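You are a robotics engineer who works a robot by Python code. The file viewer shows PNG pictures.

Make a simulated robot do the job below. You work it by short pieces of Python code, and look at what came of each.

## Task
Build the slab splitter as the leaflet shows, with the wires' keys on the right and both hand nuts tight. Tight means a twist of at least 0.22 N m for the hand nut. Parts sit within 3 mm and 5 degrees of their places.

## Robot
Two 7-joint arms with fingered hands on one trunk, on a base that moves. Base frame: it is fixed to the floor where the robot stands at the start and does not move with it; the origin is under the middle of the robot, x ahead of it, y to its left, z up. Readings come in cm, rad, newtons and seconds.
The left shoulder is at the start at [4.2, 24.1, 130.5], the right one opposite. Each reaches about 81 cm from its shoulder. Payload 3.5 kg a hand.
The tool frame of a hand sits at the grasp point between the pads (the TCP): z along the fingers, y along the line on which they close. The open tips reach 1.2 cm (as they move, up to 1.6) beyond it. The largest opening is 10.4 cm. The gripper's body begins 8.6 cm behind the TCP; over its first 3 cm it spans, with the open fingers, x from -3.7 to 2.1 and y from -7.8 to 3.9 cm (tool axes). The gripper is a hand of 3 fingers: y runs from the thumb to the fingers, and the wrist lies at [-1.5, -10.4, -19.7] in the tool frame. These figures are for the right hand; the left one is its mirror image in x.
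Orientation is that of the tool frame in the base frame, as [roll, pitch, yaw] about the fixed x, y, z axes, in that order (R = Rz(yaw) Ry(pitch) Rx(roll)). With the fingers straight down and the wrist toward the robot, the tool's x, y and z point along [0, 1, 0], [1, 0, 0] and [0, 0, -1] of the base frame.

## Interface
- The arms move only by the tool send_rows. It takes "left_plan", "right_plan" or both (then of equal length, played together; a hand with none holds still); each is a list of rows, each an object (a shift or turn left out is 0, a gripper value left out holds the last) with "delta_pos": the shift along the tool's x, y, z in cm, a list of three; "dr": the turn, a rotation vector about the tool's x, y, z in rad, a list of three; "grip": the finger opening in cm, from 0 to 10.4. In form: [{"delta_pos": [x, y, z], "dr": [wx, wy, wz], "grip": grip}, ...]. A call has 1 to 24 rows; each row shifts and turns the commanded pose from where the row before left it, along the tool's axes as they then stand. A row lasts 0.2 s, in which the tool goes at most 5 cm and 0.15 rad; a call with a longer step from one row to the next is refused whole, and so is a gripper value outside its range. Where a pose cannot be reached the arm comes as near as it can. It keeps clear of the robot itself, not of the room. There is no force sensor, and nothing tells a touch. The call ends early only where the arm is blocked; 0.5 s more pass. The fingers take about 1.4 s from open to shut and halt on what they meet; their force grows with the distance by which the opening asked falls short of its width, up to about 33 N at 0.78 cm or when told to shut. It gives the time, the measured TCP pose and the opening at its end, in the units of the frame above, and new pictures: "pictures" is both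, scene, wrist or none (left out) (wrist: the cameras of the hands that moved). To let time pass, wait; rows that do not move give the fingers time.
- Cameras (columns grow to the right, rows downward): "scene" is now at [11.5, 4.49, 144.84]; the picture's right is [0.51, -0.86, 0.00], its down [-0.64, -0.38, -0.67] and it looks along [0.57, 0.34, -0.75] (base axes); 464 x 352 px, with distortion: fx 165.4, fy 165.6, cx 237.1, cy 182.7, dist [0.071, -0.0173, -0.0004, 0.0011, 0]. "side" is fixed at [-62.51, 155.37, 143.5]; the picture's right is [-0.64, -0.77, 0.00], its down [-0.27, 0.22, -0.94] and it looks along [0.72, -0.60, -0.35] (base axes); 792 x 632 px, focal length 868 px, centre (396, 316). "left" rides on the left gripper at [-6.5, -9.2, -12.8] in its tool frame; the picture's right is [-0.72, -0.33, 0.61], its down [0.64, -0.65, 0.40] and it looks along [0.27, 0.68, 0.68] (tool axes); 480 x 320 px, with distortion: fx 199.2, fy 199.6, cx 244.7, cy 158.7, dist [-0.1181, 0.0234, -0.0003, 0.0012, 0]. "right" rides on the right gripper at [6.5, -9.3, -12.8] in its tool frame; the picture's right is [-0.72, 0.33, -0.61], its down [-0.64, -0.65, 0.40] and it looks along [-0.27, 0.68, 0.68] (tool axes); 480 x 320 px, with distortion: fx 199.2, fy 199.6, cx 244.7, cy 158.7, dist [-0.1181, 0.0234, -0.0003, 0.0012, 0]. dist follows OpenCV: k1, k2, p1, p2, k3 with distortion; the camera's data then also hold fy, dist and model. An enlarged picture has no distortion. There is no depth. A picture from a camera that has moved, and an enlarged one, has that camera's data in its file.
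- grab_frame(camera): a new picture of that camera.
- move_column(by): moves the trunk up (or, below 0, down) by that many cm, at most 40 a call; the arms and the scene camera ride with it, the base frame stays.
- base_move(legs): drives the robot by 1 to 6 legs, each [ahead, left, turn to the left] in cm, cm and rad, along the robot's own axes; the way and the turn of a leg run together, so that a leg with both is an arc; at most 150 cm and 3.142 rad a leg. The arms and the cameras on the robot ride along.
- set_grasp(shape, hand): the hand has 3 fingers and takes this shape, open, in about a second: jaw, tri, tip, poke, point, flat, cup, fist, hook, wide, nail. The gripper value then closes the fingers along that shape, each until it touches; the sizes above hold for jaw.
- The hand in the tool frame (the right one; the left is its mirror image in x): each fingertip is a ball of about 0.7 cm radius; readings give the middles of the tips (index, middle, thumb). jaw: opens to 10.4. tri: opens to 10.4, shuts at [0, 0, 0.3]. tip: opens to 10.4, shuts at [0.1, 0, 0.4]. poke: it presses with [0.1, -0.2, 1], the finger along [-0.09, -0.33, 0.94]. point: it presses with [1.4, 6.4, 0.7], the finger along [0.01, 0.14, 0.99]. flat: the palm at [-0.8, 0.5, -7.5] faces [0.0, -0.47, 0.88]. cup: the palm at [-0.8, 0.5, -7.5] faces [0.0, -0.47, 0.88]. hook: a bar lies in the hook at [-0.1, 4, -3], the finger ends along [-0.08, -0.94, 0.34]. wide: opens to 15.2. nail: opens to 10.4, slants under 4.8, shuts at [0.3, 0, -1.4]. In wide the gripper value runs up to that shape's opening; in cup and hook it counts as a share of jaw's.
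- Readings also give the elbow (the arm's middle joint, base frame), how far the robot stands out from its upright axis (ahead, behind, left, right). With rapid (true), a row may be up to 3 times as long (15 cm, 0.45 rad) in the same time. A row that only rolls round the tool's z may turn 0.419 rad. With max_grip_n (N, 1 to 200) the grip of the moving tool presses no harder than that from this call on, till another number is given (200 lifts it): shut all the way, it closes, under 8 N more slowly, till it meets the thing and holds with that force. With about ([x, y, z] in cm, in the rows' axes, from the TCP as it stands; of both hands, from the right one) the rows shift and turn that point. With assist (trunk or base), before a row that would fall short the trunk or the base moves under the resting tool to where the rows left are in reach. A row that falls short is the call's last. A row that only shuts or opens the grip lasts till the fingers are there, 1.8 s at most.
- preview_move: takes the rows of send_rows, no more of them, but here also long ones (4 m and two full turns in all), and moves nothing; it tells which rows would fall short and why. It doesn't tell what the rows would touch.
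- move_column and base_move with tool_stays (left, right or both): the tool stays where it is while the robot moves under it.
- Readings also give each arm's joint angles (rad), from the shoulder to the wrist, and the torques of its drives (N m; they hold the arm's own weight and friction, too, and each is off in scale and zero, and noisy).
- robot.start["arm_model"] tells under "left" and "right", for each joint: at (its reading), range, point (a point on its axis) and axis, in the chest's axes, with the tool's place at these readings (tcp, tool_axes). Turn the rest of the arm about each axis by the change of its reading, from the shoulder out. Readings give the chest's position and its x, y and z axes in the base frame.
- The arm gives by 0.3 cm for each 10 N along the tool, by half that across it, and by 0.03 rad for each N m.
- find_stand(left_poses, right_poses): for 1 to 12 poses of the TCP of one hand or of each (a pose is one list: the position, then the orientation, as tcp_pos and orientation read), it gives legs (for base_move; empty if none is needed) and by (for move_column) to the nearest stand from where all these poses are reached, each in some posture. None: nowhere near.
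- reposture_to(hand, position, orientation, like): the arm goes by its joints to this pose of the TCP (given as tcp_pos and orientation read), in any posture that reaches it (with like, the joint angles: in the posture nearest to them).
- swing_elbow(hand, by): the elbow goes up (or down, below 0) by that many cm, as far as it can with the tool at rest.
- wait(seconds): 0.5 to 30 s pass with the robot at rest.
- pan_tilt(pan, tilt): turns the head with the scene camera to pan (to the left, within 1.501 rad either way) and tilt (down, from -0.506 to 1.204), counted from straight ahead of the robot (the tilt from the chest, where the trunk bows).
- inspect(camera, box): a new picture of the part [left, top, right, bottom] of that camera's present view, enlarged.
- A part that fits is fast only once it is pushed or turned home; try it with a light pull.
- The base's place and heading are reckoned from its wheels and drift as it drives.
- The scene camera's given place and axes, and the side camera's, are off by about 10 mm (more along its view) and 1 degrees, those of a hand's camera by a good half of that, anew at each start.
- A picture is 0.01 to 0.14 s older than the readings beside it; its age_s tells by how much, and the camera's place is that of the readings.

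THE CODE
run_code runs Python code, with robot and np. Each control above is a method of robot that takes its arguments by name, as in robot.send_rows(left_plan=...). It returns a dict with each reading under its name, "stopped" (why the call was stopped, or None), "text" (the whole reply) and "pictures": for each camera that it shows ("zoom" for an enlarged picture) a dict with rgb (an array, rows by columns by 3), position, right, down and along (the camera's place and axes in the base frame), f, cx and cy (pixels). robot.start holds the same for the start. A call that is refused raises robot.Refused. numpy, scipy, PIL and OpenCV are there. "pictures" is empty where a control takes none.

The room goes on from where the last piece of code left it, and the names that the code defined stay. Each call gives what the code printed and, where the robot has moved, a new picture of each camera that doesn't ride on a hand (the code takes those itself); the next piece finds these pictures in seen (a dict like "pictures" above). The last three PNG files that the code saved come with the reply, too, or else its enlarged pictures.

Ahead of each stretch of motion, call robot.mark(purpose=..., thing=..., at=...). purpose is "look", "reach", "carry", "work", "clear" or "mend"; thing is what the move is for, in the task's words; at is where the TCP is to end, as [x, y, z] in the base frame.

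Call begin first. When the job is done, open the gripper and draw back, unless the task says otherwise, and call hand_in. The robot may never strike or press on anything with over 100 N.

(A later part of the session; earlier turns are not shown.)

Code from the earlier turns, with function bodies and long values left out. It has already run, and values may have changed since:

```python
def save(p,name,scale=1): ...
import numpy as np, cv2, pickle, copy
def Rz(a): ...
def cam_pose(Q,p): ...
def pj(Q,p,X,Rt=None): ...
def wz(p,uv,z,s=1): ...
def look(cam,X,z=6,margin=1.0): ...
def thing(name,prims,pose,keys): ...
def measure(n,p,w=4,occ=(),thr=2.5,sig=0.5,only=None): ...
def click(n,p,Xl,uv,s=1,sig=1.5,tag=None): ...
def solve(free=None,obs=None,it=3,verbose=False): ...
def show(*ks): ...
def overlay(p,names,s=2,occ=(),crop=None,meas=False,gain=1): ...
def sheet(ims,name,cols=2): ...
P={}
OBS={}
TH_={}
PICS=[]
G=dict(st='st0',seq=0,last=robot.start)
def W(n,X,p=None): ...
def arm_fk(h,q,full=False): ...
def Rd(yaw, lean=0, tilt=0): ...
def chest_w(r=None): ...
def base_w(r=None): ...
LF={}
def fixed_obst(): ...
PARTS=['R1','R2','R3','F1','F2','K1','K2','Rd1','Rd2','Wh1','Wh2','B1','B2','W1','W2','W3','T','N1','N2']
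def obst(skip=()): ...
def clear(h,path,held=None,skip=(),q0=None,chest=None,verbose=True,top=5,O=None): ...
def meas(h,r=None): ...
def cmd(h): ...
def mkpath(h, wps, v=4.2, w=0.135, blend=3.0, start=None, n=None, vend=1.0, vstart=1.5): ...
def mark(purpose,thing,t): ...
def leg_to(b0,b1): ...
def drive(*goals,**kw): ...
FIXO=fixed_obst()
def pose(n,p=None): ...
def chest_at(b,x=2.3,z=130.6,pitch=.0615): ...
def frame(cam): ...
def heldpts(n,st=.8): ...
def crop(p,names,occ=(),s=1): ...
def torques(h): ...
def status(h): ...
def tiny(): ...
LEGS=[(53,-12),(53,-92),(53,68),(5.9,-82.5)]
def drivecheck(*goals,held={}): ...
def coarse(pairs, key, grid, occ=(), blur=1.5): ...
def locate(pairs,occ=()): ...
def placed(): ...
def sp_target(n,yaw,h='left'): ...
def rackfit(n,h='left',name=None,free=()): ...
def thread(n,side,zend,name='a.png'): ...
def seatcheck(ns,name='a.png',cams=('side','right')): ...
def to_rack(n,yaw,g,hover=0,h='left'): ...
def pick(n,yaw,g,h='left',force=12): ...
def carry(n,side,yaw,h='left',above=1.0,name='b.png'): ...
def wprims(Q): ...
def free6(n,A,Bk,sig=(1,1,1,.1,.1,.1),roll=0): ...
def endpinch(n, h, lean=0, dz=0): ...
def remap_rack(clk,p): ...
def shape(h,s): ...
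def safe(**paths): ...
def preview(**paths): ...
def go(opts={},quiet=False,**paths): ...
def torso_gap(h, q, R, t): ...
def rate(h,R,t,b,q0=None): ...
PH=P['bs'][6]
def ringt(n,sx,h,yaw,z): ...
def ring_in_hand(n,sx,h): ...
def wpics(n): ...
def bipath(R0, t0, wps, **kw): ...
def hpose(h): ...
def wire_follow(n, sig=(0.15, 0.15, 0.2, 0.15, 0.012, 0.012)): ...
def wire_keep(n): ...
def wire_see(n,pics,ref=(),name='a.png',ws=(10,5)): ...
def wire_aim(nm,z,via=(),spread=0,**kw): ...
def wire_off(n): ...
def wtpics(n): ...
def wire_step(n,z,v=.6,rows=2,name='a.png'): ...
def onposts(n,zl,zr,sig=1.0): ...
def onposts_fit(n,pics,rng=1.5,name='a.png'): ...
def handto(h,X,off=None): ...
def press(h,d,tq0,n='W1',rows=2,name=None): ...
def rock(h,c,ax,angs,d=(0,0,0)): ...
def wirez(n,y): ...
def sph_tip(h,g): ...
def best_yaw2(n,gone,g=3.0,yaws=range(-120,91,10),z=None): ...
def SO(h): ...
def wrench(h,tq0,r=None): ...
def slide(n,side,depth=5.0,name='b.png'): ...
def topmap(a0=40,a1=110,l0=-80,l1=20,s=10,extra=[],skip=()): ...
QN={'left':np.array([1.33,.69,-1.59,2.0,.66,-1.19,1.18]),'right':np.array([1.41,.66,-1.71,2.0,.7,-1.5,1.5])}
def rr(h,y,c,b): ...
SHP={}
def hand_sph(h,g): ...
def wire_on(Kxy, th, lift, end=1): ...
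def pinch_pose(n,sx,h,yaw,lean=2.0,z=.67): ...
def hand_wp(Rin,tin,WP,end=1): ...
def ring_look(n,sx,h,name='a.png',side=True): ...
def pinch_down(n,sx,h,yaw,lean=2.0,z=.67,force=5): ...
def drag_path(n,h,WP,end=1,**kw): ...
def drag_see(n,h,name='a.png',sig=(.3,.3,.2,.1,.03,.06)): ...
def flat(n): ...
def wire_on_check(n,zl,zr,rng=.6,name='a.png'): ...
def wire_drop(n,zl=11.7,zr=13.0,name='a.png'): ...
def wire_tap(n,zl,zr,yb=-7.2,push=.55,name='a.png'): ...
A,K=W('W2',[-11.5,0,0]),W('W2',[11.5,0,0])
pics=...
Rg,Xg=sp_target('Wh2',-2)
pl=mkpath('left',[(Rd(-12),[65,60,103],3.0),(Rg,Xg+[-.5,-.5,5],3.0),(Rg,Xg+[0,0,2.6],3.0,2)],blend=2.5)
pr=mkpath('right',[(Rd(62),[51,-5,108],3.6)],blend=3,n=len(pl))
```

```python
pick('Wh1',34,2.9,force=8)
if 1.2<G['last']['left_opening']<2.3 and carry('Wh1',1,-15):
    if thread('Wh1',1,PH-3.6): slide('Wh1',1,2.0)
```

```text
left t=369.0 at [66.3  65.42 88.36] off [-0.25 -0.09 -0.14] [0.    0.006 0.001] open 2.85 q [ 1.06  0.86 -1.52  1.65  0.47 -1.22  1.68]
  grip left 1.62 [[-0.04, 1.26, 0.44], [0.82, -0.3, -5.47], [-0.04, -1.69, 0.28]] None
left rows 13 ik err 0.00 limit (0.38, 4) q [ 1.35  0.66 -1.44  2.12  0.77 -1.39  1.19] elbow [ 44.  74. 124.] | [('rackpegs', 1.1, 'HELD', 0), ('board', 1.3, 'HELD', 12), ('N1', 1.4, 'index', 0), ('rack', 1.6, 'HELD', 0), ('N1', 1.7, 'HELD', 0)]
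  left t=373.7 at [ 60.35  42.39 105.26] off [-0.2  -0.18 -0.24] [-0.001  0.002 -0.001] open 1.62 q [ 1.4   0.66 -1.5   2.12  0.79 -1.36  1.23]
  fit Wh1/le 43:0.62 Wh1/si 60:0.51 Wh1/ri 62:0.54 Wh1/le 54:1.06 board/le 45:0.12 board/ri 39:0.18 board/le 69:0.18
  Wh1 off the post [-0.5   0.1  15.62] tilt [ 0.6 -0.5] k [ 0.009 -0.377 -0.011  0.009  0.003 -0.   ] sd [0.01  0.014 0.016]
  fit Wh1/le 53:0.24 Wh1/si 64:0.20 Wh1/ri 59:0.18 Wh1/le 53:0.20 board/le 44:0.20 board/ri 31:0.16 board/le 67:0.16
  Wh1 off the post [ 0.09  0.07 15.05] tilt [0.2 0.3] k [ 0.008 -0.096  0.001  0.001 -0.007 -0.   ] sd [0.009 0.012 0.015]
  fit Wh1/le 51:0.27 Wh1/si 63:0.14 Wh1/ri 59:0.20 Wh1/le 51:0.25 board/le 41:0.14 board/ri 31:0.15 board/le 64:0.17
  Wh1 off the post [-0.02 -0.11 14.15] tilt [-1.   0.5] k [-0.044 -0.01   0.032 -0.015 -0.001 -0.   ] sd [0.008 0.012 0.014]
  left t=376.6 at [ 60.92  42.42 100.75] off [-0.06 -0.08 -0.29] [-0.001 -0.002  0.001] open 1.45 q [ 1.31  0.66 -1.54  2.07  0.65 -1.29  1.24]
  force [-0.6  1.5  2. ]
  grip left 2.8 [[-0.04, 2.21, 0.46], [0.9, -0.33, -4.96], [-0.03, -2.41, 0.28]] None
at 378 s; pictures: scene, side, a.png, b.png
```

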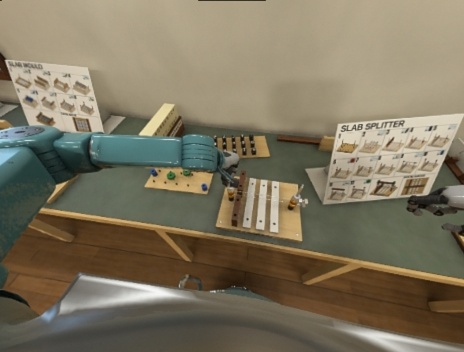

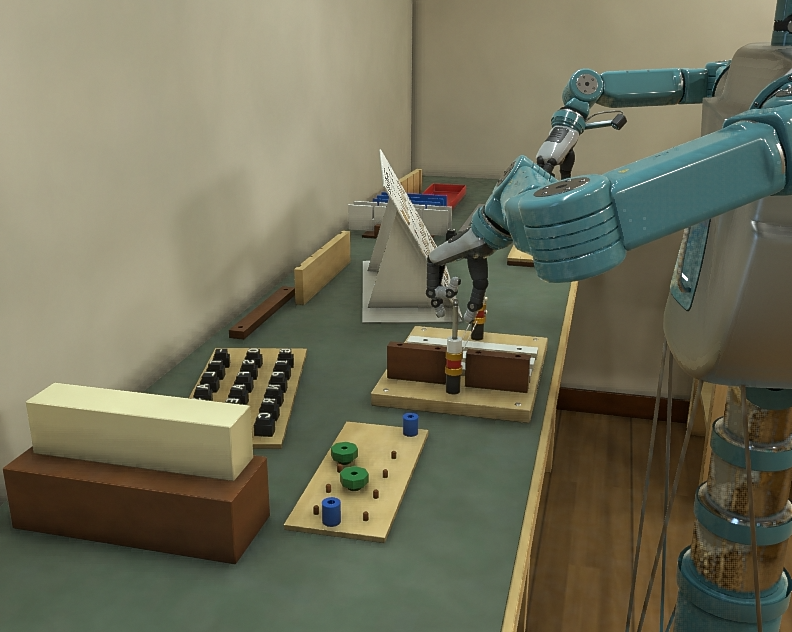

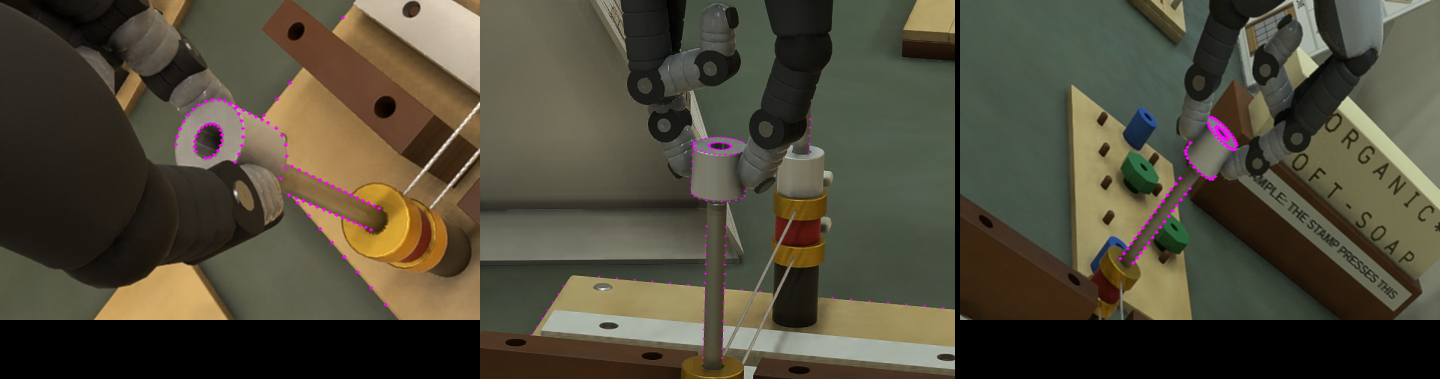

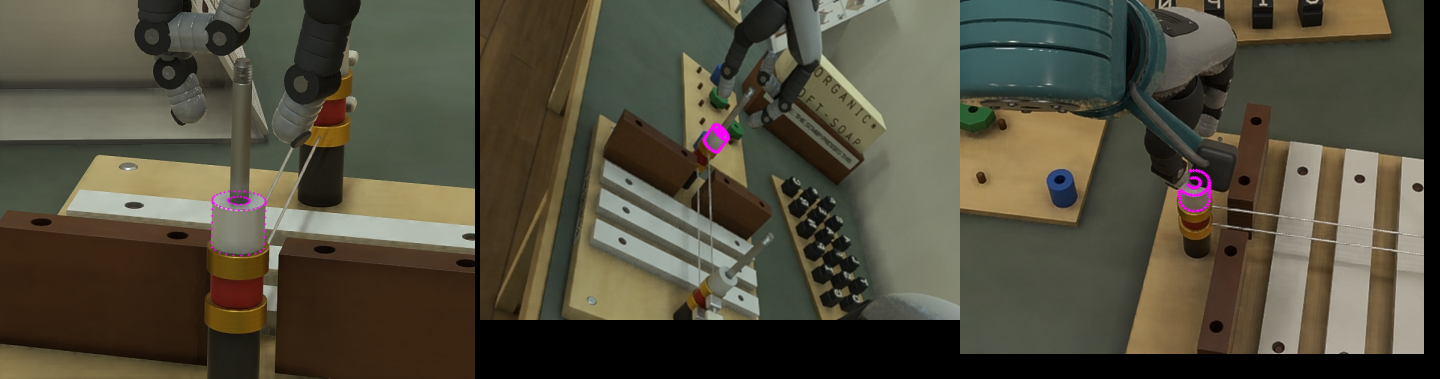

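```python
seatcheck(['Wh1'],None,cams=('side','right')); OCC=['board']+placed()
TIP=np.array([-.13,.3,.42])
def pokep(xy,yaw,lean=18,tilt=0,dz=0): R=Rd(yaw,lean,tilt); return R,np.r_[xy[:2],P['tab'][0]+.987+.535+dz]-R@TIP
SHP['left']='poke'; O=obst(['W3'])
PP=[((105.1,-44.7),0),((98,-46),-5),((90,-46),-15),((80,-43),-30),((70,-37),-50),((62.5,-32),-60),((54,-28.5),-60)]
for b in[(24,-52,-55),(24,-60,-55),(24,-45,-55),(24,-55,-70),(24,-55,-45)]:
    q=QN['left']; s=''
    for xy,y in PP:
        R,t=pokep(xy,y); q,e,m,j,g,el=rate('left',R,t,b,q); s+=' %s'%('X%.0f'%e if e>.3 else 'm%.2f(j%d)g%.0f'%(m,j,g))
    print(b,s)
b=(24,-52,-55); R,t=pokep(*PP[0]); q=rate('left',R,t,b)[0]
pa=mkpath('left',[pokep(xy,y) for xy,y in PP[1:]],start=(R,t,0),v=2); clear('left',[(R,t,0)]+pa,q0=q,chest=chest_at(b),O=O,top=10)
for b in[(16,-12,0),(16,-20,0),(18,-25,0)]:
    print(b,[('X%.0f'%r[1] if r[1]>.3 else 'm%.2f(j%d)g%.0f'%r[2:5]) for r in [rate('left',*pokep(xy,y),b) for xy,y in[((70,-37),-50),((62.5,-32),-60),((54,-28.5),-60),((53,-15),-50),((55,0),-40)]]])
```

```text
fit Wh1/si 63:0.28 Wh1/ri 62:0.31
   Wh1 [ 0.007 11.492  6.605]
(24, -52, -55)  m0.89(j7)g30 m0.77(j7)g31 m0.60(j7)g29 m0.38(j7)g22 m0.24(j7)g19 m0.30(j7)g18 m0.38(j6)g14
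(24, -60, -55)  m0.59(j7)g31 m0.46(j7)g31 m0.27(j7)g31 m0.09(j7)g24 m0.04(j7)g24 m0.12(j7)g23 m0.23(j6)g21
(24, -45, -55)  m1.05(j7)g29 m0.96(j4)g30 m0.67(j4)g28 m0.42(j4)g21 m0.37(j4)g15 m0.41(j4)g14 m0.44(j4)g9
(24, -55, -70)  m0.08(j7)g31 m0.06(j7)g31 X0 X3 m0.02(j7)g19 m0.15(j7)g18 m0.12(j6)g16
(24, -55, -45)  m1.08(j4)g29 m1.02(j4)g30 m0.72(j4)g30 m0.51(j4)g23 m0.24(j7)g21 m0.24(j7)g21 m0.39(j7)g18
left rows 30 ik err 0.00 limit (0.24, 7) q [-0.55  1.34 -1.66  1.87 -1.66 -1.62  2.56] elbow [ 66. -20. 123.] | [('table', 0.8, 'index', 29), ('wall', 1.0, 'middle', 0), ('stamp', 1.4, 'index', 23), ('div', 1.7, 'camera', 3), ('wall', 2.3, 'palm', 0), ('div', 3.0, 'index', 6), ('type', 4.8, 'thumb', 11), ('leaflet', 5.1, 'forearm', 0), ('stamp2', 5.3, 'index', 26), ('leaflet', 5.4, 'index', 17)]
(16, -12, 0) ['X17', 'm0.32(j2)g13', 'm0.54(j2)g11', 'm0.60(j4)g9', 'm0.49(j4)g11']
(16, -20, 0) ['m0.26(j2)g12', 'm0.59(j2)g17', 'm0.78(j4)g11', 'm0.51(j4)g9', 'm0.53(j4)g15']
(18, -25, 0) ['m0.50(j2)g16', 'm0.77(j2)g18', 'm0.63(j4)g9', 'm0.44(j4)g9', 'm0.53(j4)g17']
at 378 s; pictures: 1638_zoom.png, 1639_zoom.png
```

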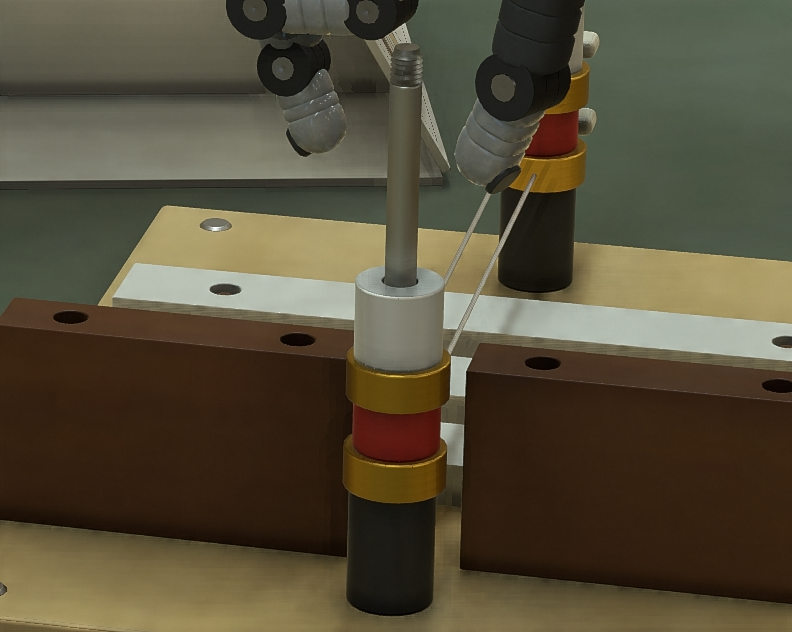

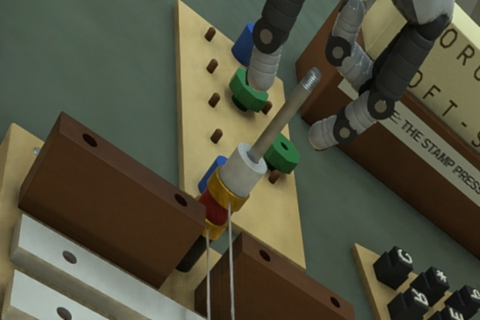

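```python
c=[]
for i,p in (PICS.items() if isinstance(PICS,dict) else enumerate(PICS)):
    if p['f']<260 and p['cam']!='side':
        Rt=cam_pose(P,p); X=np.array([0,-95,92.]); d=(X-Rt[1])@Rt[0]
        if d[2]>0 and abs(d[0]/d[2])<1.1 and abs(d[1]/d[2])<.8: c.append((round(float(np.hypot(*d[:2])/d[2]),2),i,p['cam'],p['st']))
print(sorted(c)[:12])
ims=[PICS[i]['rgb'] for _,i,_,_ in sorted(c)[:6]]
if ims: sheet(ims,'a.png',3)
p=look('side',np.array([15,-90,90.]),3); save(p['rgb'],'b.png')
```

```text
[(0.73, 675, 'left', 'st8'), (0.73, 687, 'left', 'st8'), (0.73, 699, 'left', 'st8'), (0.73, 711, 'left', 'st8'), (0.73, 723, 'left', 'st8'), (0.73, 735, 'left', 'st8'), (0.73, 750, 'left', 'st8'), (0.73, 751, 'left', 'st8'), (0.73, 766, 'left', 'st8'), (0.73, 767, 'left', 'st8'), (0.74, 608, 'left', 'st8'), (0.74, 663, 'left', 'st8')]
at 378 s; pictures: a.png, b.png
```

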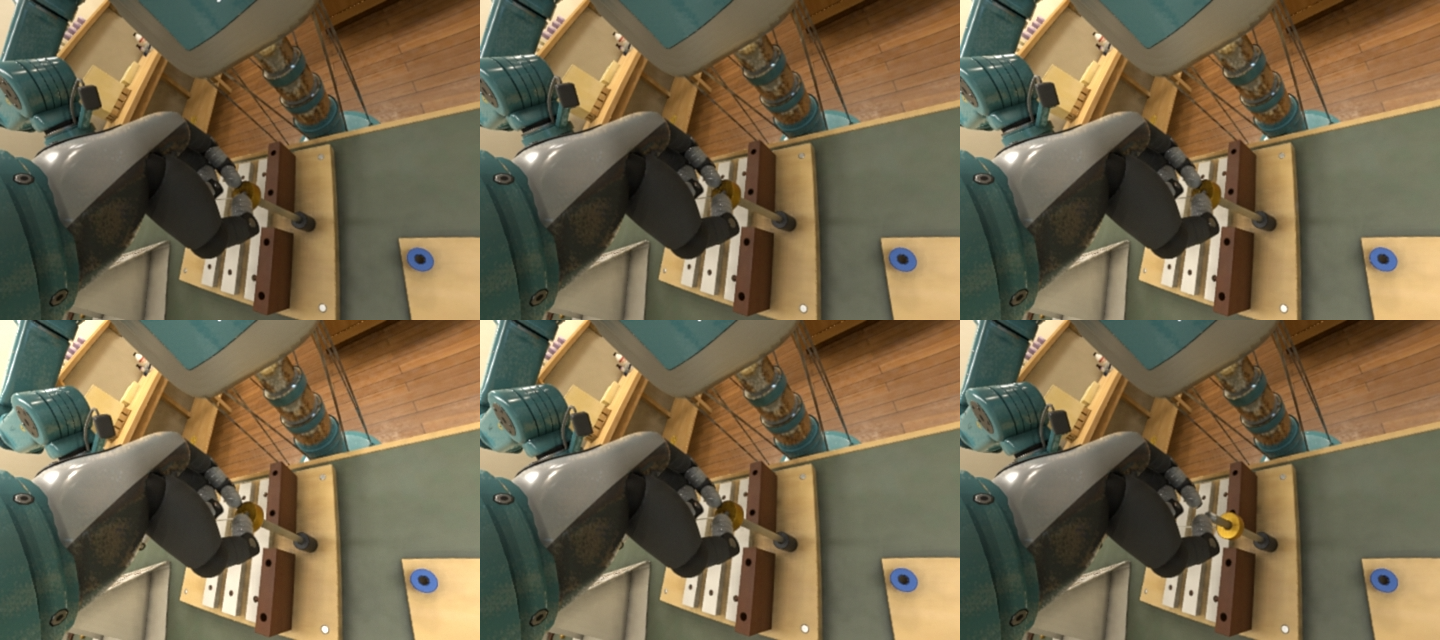

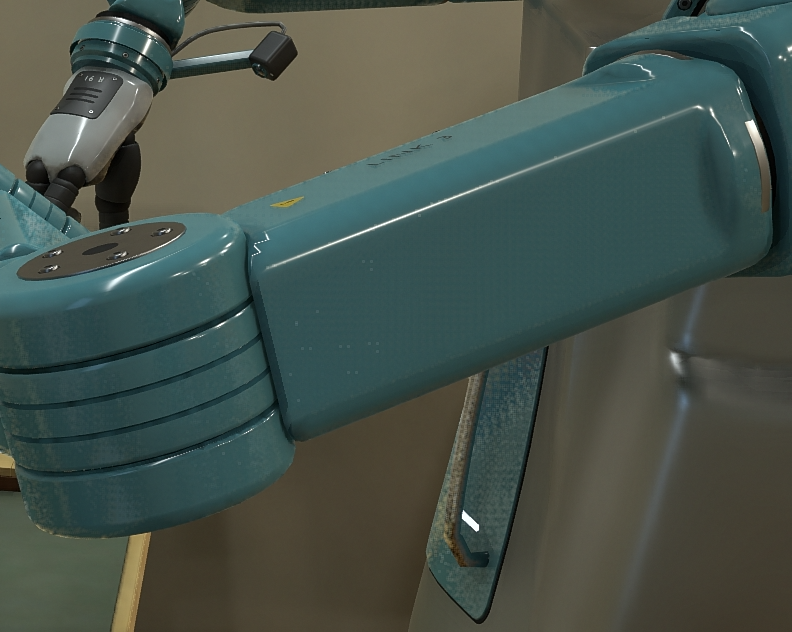

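```python
c=[]
for i,p in (PICS.items() if isinstance(PICS,dict) else enumerate(PICS)):
    if p['cam']!='side':
        X=np.array([[0,-95,90.]]); Rt=cam_pose(P,p); d=(X[0]-Rt[1])@Rt[0]
        if d[2]>0:
            u=pj(P,p,X,Rt)[0]; H,Wd=p['rgb'].shape[:2]
            if 0<u[0]<Wd and 0<u[1]<H and abs(d[0]/d[2])<1.8: c.append((i,p['cam'],p['st'],round(p['f']),u.round().tolist()))
print([x for x in c if x[2]!='st8'][:40])
p=PICS[675]; im=cv2.resize(p['rgb'][0:170,0:260],None,fx=4,fy=4,interpolation=cv2.INTER_CUBIC)
for X in[(6,-82,86),(6,-120,86),(-30,-82,86),(6,-82,110),(6,-120,110)]:
    u=pj(P,p,np.array(X,float))[0]; cv2.circle(im,tuple(((u+.5)*4).astype(int).tolist()),4,(255,0,255),-1)
save(im,'a.png')
sel=[x[0] for x in c if x[2]!='st8']
if sel: sheet([PICS[i]['rgb'] for i in sel[:6]],'b.png',3)
```

```text
[(5, 'right', 'st0', 199, [349.0, 287.0]), (108, 'scene', 'st2', 165, [374.0, 263.0]), (115, 'scene', 'st2', 165, [374.0, 263.0]), (894, 'right', 'st9', 199, [470.0, 309.0]), (907, 'right', 'st9', 199, [395.0, 178.0])]
at 378 s; pictures: a.png, b.png
```

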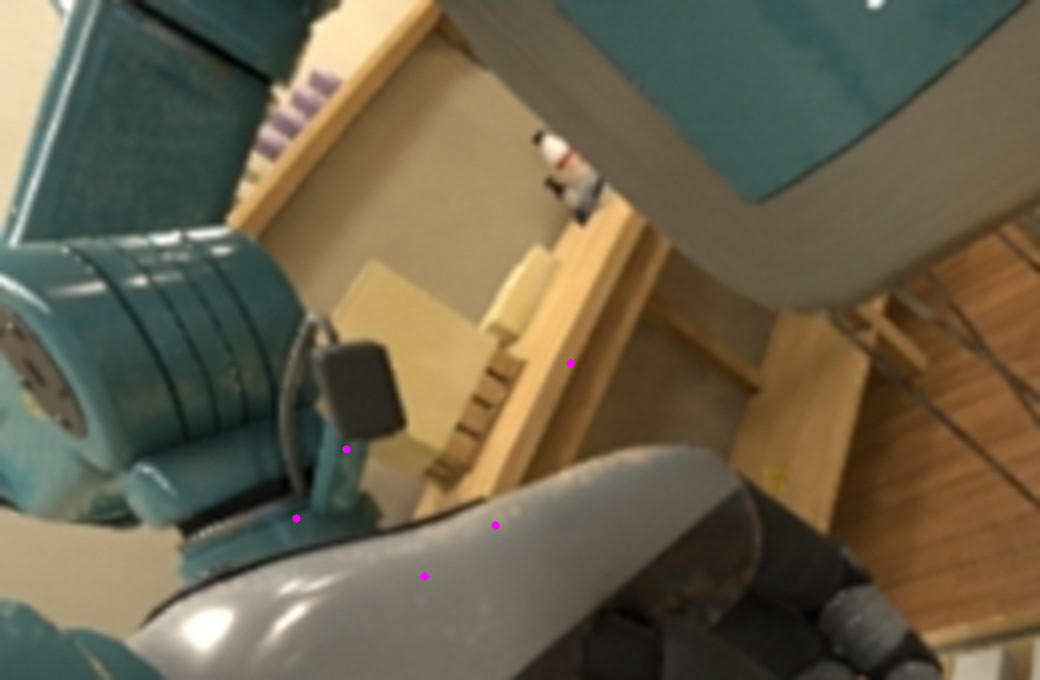

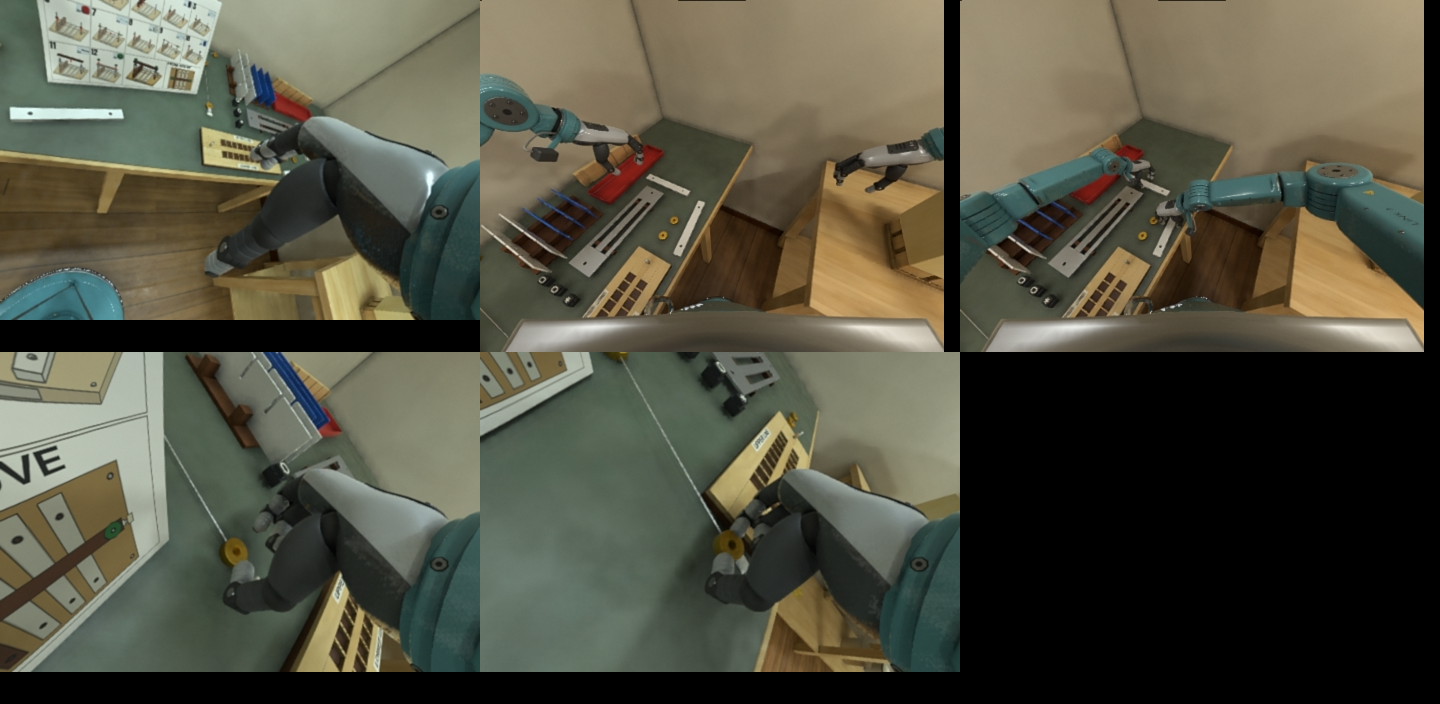

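```python
SHP.clear(); t0=cmd('left')[1]; pl=mkpath('left',[(None,t0+[0,0,4.5]),(Rd(12,10),[53,64,108])],blend=2)
mark('clear','white spacer',pl[-1][1])
if safe(left=pl): go(left=pl)
LEGS.append((6,-82)); drivecheck((24,-48,-50))
mark('reach','wire',W('W3',[-11.5,0,1.5])); shape('left','poke'); r=drive((24,-48,-50))
ps=[look('scene',W('W3',[-11.5,0,0]),5),frame('left'),look('scene',np.array([56,-45,88.]),3)]
ims=[crop(p,['W3'],[]) for p in ps]
for X in[(62.5,-34.7,87.7),(49.5,-34.7,87.7),(56,-37.2,90.2)]:
    u=pj(P,ps[2],np.array(X))[0]; cv2.circle(ims[2],tuple(u.astype(int).tolist()),3,(0,255,255),-1)
sheet(ims,'a.png',3)
```

```text
preview: left hand would fall short: row 7, 8, 9 (row 7: joint 4 at its end (1 is at the shoulder); short by 3.2 cm and 0.07 rad; the last pose is in reach with the trunk moved by 5.0 cm; with assist the robot looks for a place from which the rows are in reach) ; left fingertips at the last pose, as now bent (base frame): [[5.7, 84.5, 107.9], [2.8, 82.5, 112.8], [2.7, 81.1, 107.2]]
max a 29.6 [((53, -12), -3.0), (('left', 'leaflet'), -0.1), (('left', 'board'), 2.1), (('left', 'Wh1'), 3.5), (('left', 'W2'), 5.2)]
  shape left poke 0.0 [[-0.17, 0.76, 0.51], [0.92, -0.3, -4.08], [-1.11, 0.21, -3.82]] None
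base [28.487 -1.902 -0.377] stopped in leg 1: the robot was blocked (the scanner: something stands in the base's way); the commanded pose is now the measured one []
at 387 s; pictures: scene, side, a.png
```

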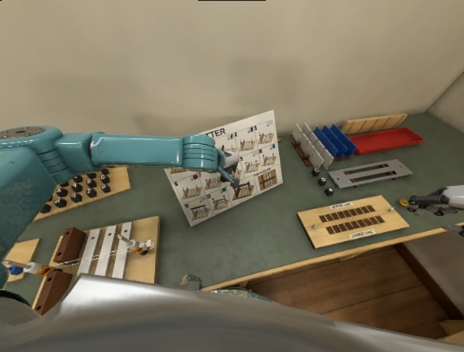

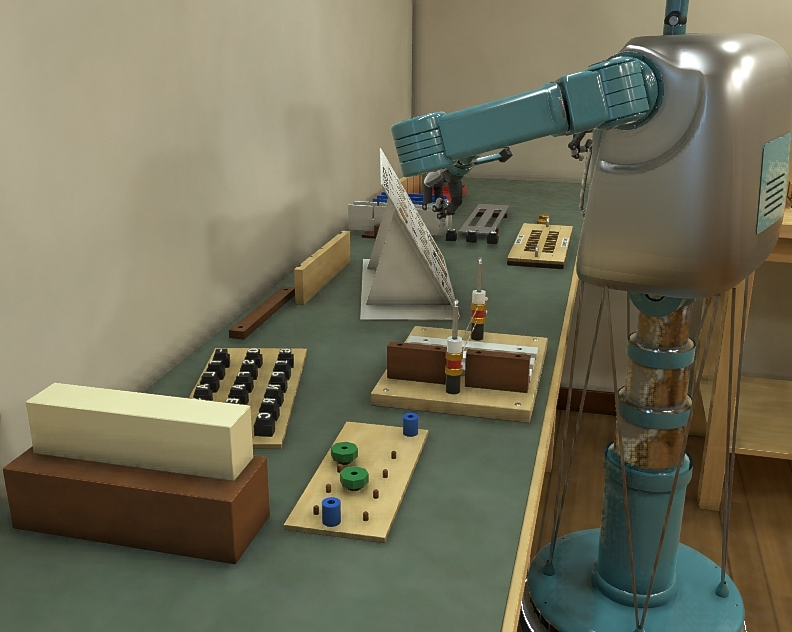

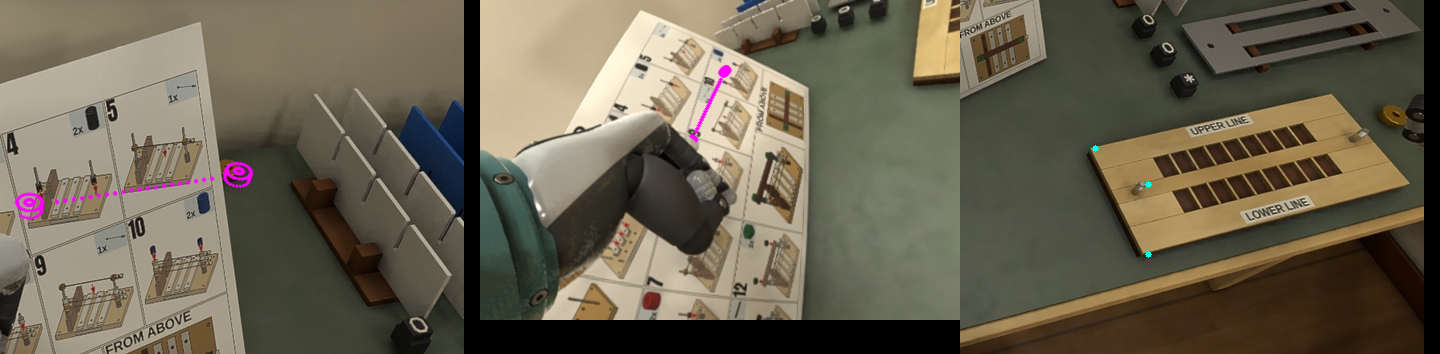

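```python
status('left'); print(torques('left'),G['last']['left_fingertips'])
sd=[(i,p) for i,p in enumerate(PICS) if p['cam']=='side' and p['f']<900]; old=sd[-1][1] if sd[-1][1]['seq']!=G['seq'] else sd[-2][1]; new=frame('side'); print(old['seq'],new['seq'])
bx=(slice(130,450),slice(330,570))
sheet([cv2.resize(p['rgb'][bx],None,fx=2.5,fy=2.5,interpolation=cv2.INTER_CUBIC) for p in(old,new)],'a.png',2)
pb=look('side',W('board',[0,0,5]),4); pz=look('side',np.array([78,0,98.]),4)
im=pz['rgb'].copy()
for k,X in LF.items():
    u=pj(P,pz,X)[0]; cv2.circle(im,tuple(u.astype(int).tolist()),3,(255,0,255),-1)
sheet([overlay(pb,['board']+placed(),1,OCC),im],'b.png',2)
```

```text
left t=386.6 at [ 73.86 -10.79 100.94] off [0. 0. 0.] [0. 0. 0.] open 0.0 q [ 1.31  0.66 -1.54  2.07  0.65 -1.29  1.24]
[11.12  0.12  5.05  1.48 -0.54  0.32 -0.01] [[-0.21, -0.13, 0.34], [0.92, -0.32, -4.69], [-0.64, -0.42, -4.07]]
181 183
at 387 s; pictures: a.png, b.png
```

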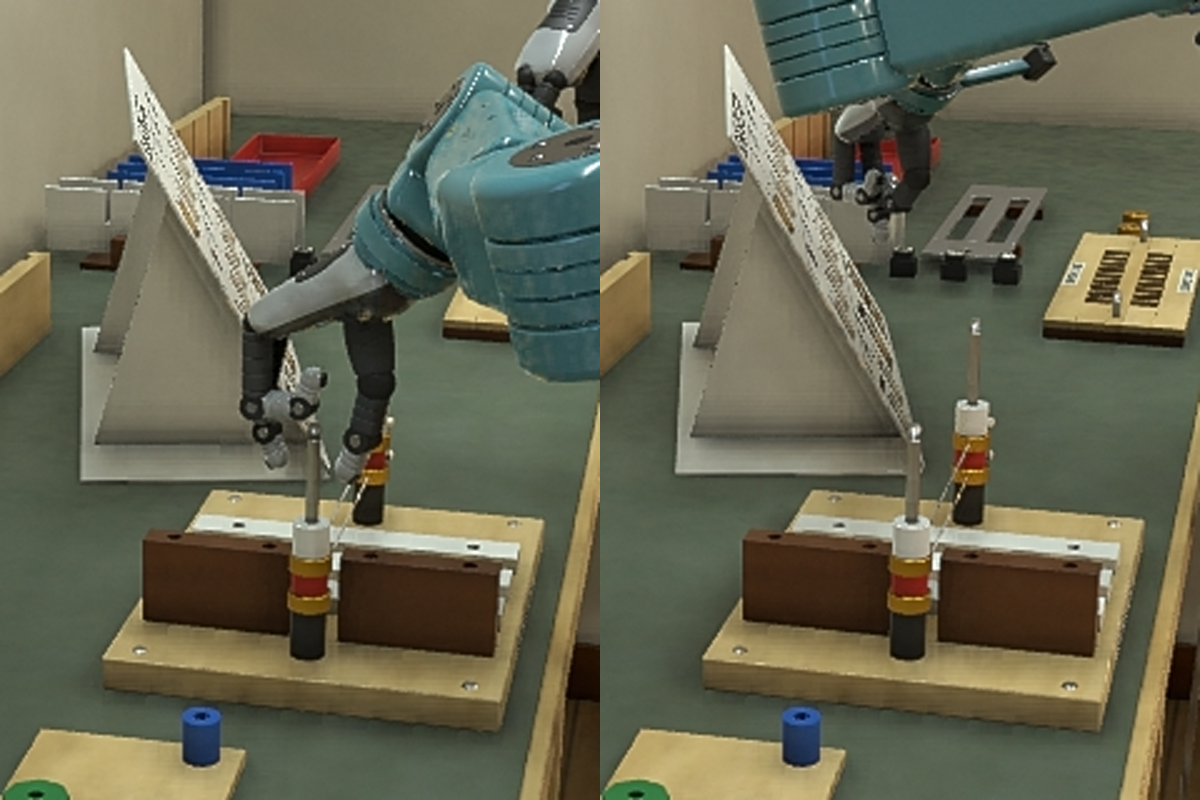

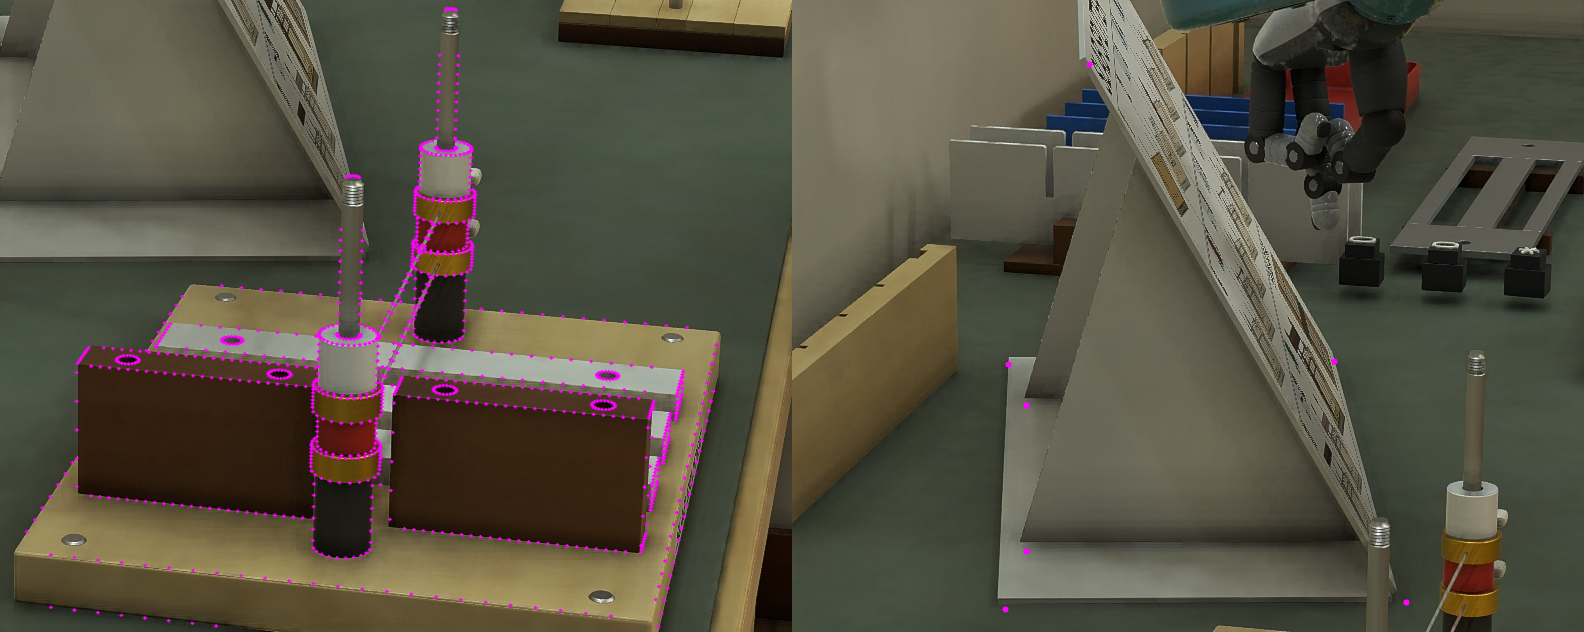

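```python
pics=[look('scene',W('board',[0,-4,3]),4)]
locate([(m,p) for m in ('board','R1','R3','R2','F1','F2','W1','W2') for p in pics],OCC)
pL=look('scene',np.array([LF[k] for k in('TL','TR','BL','BR')]),6,1.3); im=cv2.resize(pL['rgb'],None,fx=2.5,fy=2.5,interpolation=cv2.INTER_CUBIC)
for k,X in LF.items():
    u=pj(P,pL,X)[0]; cv2.circle(im,tuple(((u+.5)*2.5).astype(int).tolist()),4,(255,0,255),-1)
save(im,'a.png'); save(overlay(pics[0],['board'],2,OCC),'b.png')
```

```text
fit board/sc 105:0.32 R1/sc 100:0.17 R3/sc 86:0.23 R2/sc 82:0.18 F1/sc 147:0.30 F2/sc 26:0.51 W1/sc 66:0.43 W2/sc 78:0.18
  moved by [-0.4    0.    -0.012] base [28.247 -2.187 -0.383]
at 387 s; pictures: a.png, b.png
```

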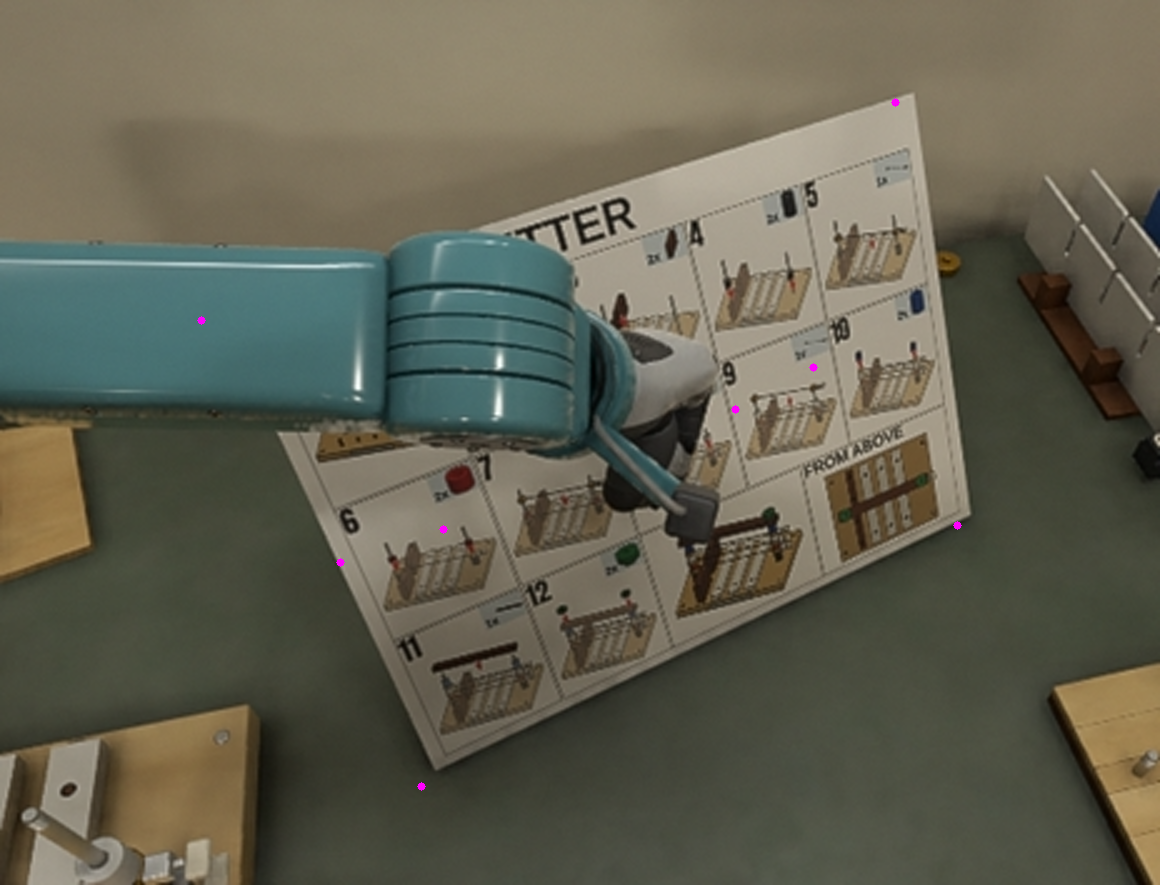

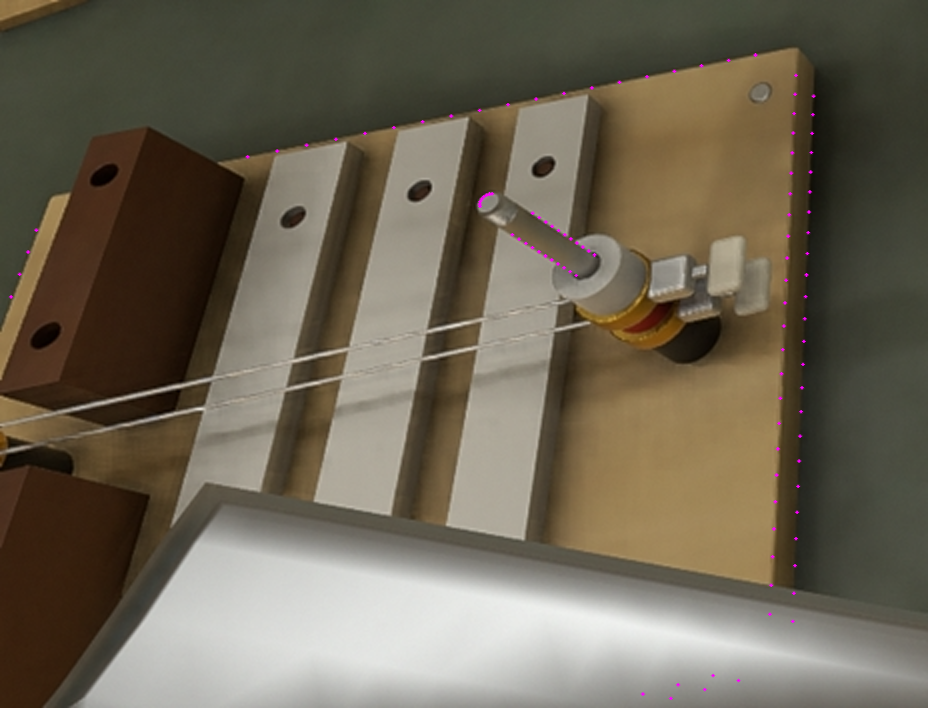

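```python
nw={'BL':wz(pL,(437,770),86.3,2.5),'BR':wz(pL,(969,515),86.25,2.5),'TR':wz(pL,(914,93),112.3,2.5)}
for k in nw: print(k,(nw[k]-LF[k]).round(2))
a=np.array([LF[k][:2] for k in nw]); b_=np.array([nw[k][:2] for k in nw]); a0,b0=a.mean(0),b_.mean(0); H=(a-a0).T@(b_-b0); th=np.arctan2(H[0,1]-H[1,0],H[0,0]+H[1,1]); print('turned %.1f deg, shifted'%np.degrees(th),(b0-a0).round(2))
LF0=dict(LF); LF={k:np.r_[Rz(th)[:2,:2]@(X[:2]-a0)+b0,X[2]] for k,X in LF.items()}; FIXO['leaflet']=fixed_obst()['leaflet']
src12='''
def drivecheck(*goals,skip=()):
    b=base_w(); O=obst(skip); Rc,tc=chest_w(); S={}
    for h in('left','right'):
        R,t=meas(h); s,N=hand_sph(h,G['last'][h+'_opening']); p=arm_fk(h,G['last'][h+'_joint angles'],True)[2]@Rc.T+tc
        X=np.vstack([s[:,:3]@R.T+t,np.linspace(p[5],p[3],6),np.linspace(p[3],p[1],5)]); r=np.r_[s[:,3],[5]*6,[6]*5]
        for n in PARTS:
            if TH_[n].get('hand')==h: Y=heldpts(n)@R.T+t; X=np.vstack([X,Y]); r=np.r_[r,np.zeros(len(Y))]
        S[h]=((X-[b[0],b[1],0])@Rz(b[2]),r)
    best={}; amax=0
    for g in goals:
        g=np.array([g[0],g[1],np.radians(g[2])]); L=leg_to(b,g)
        for i in range(30):
            b=b+np.r_[Rz(b[2]+L[2]/60)[:2,:2]@np.array(L[:2])/30,L[2]/30]; amax=max(amax,b[0])
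            for l in LEGS: best[l]=min(best.get(l,99),np.hypot(*(b[:2]-l))-24-2.5)
            for h,(X,r) in S.items():
                Y=X@Rz(b[2]).T+[b[0],b[1],0]; best[h,'wall']=min(best.get((h,'wall'),99),(108.6-Y[:,0]-r).min())
                for k,T in O.items(): best[h,k]=min(best.get((h,k),99),(T.query(Y,distance_upper_bound=20)[0]-r).min())
    print('max a %.1f'%amax,[(k,round(float(v),1)) for k,v in sorted(best.items(),key=lambda kv:kv[1])[:5]]); return min(best.values())
'''
exec(src12); open('sp.py','a').write(src12)
GO=[(22,-12,-24),(22.5,-30,-37),(24,-48,-50)]
m=drivecheck(*GO); tiny()
```

```text
BL [ 0.81 -1.05 -0.04]
BR [ 0.64 -1.2   0.01]
TR [ 0.67 -1.49  0.04]
turned -0.4 deg, shifted [ 0.71 -1.24]
max a 28.0 [((53, -12), 0.2), (('left', 'leaflet'), 4.0), (('left', 'stamp2'), 10.8), (('left', 'type'), 10.9), (('left', 'stamp'), 11.9)]
at 387 s; pictures: a.png
```

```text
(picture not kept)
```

```python
mark('mend','wire',W('W3',[-11.5,0,1.5])); r=drive(*GO)
ps=[look('scene',W('W3',[-11.5,0,0]),5),frame('left'),look('scene',np.array([56,-45,88.]),3)]
ims=[crop(p,['W3'],[]) for p in ps]
for X in[(62.5,-34.7,87.7),(49.5,-34.7,87.7),(56,-37.2,90.2),LF['BR'],LF['TR']]:
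  for p,im in zip(ps,ims):
    u=pj(P,p,np.array(X))[0]; cv2.circle(im,tuple(u.astype(int).tolist()),3,(0,255,255),-1)
sheet(ims,'a.png',3)
```

```text
base [ 24.034 -48.095  -0.875] None []
at 390 s; pictures: scene, side, a.png
```

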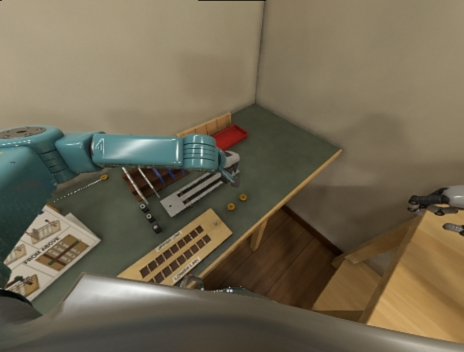

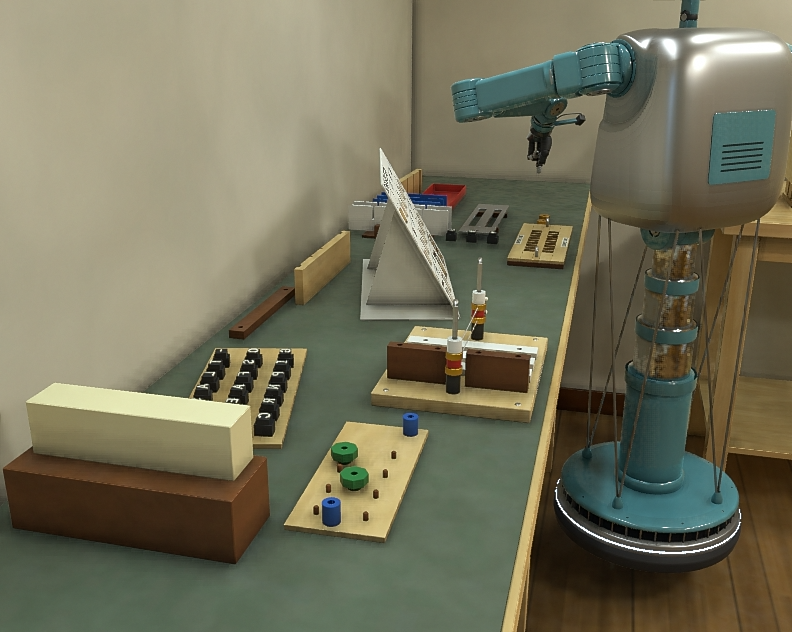

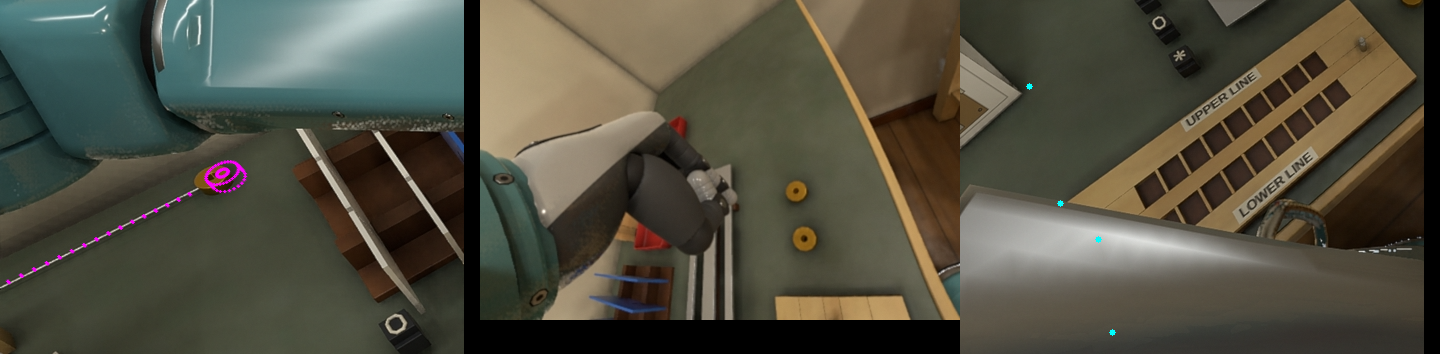

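```python
thing('world',lambda Q:[],lambda Q,p:(np.eye(3),np.zeros(3)),[])
click('world',ps[2],LF['BR'],(61,93),sig=1.0)
ps[0]['mask']=[(0,0,464,135),(0,0,190,160)]
coarse([('W3',ps[0])],G['st'],{0:(1.2,13),1:(1.5,31),2:(.004,3)},['W3'])
for w in(8,4,2):
    measure('W3',ps[0],w,['W3']); solve([G['st']],[OBS[('W3',ps[0]['id'])]]+[o for k,o in OBS.items() if k[0]=='world' and k[1]==ps[2]['id']],3)
print(base_w()); show(G['st'])
p=look('scene',W('W3',[2,2,0]),5); p2=look('scene',np.array([92,-45,87.]),4)
im=overlay(p,['W3'],2,['W3']); im2=overlay(p2,['W3'],2,['W3'])
for X in[(100.5,-27.9,86),(98.6,-27.9,86),(98.6,-27.9,93.5),LF['PR'],LF['BR'],(108.6,-30,86),(108.6,-40,86),(84,-50,86),(101.5,-50,86),(79.9,-52.8,94),(106.7,-52.8,94)]:
  for q_,i_ in((p,im),(p2,im2)):
    u=pj(P,q_,np.array(X,float))[0]; cv2.circle(i_,tuple(((u+.5)*2).astype(int).tolist()),3,(0,255,255),-1)
save(im,'a.png'); save(im2,'b.png')
```

```text
[ 23.885 -48.896  -0.876]
st12 [-0.596 -1.406 -0.015] +- [0.033 0.224 0.003]
at 390 s; pictures: a.png, b.png
```

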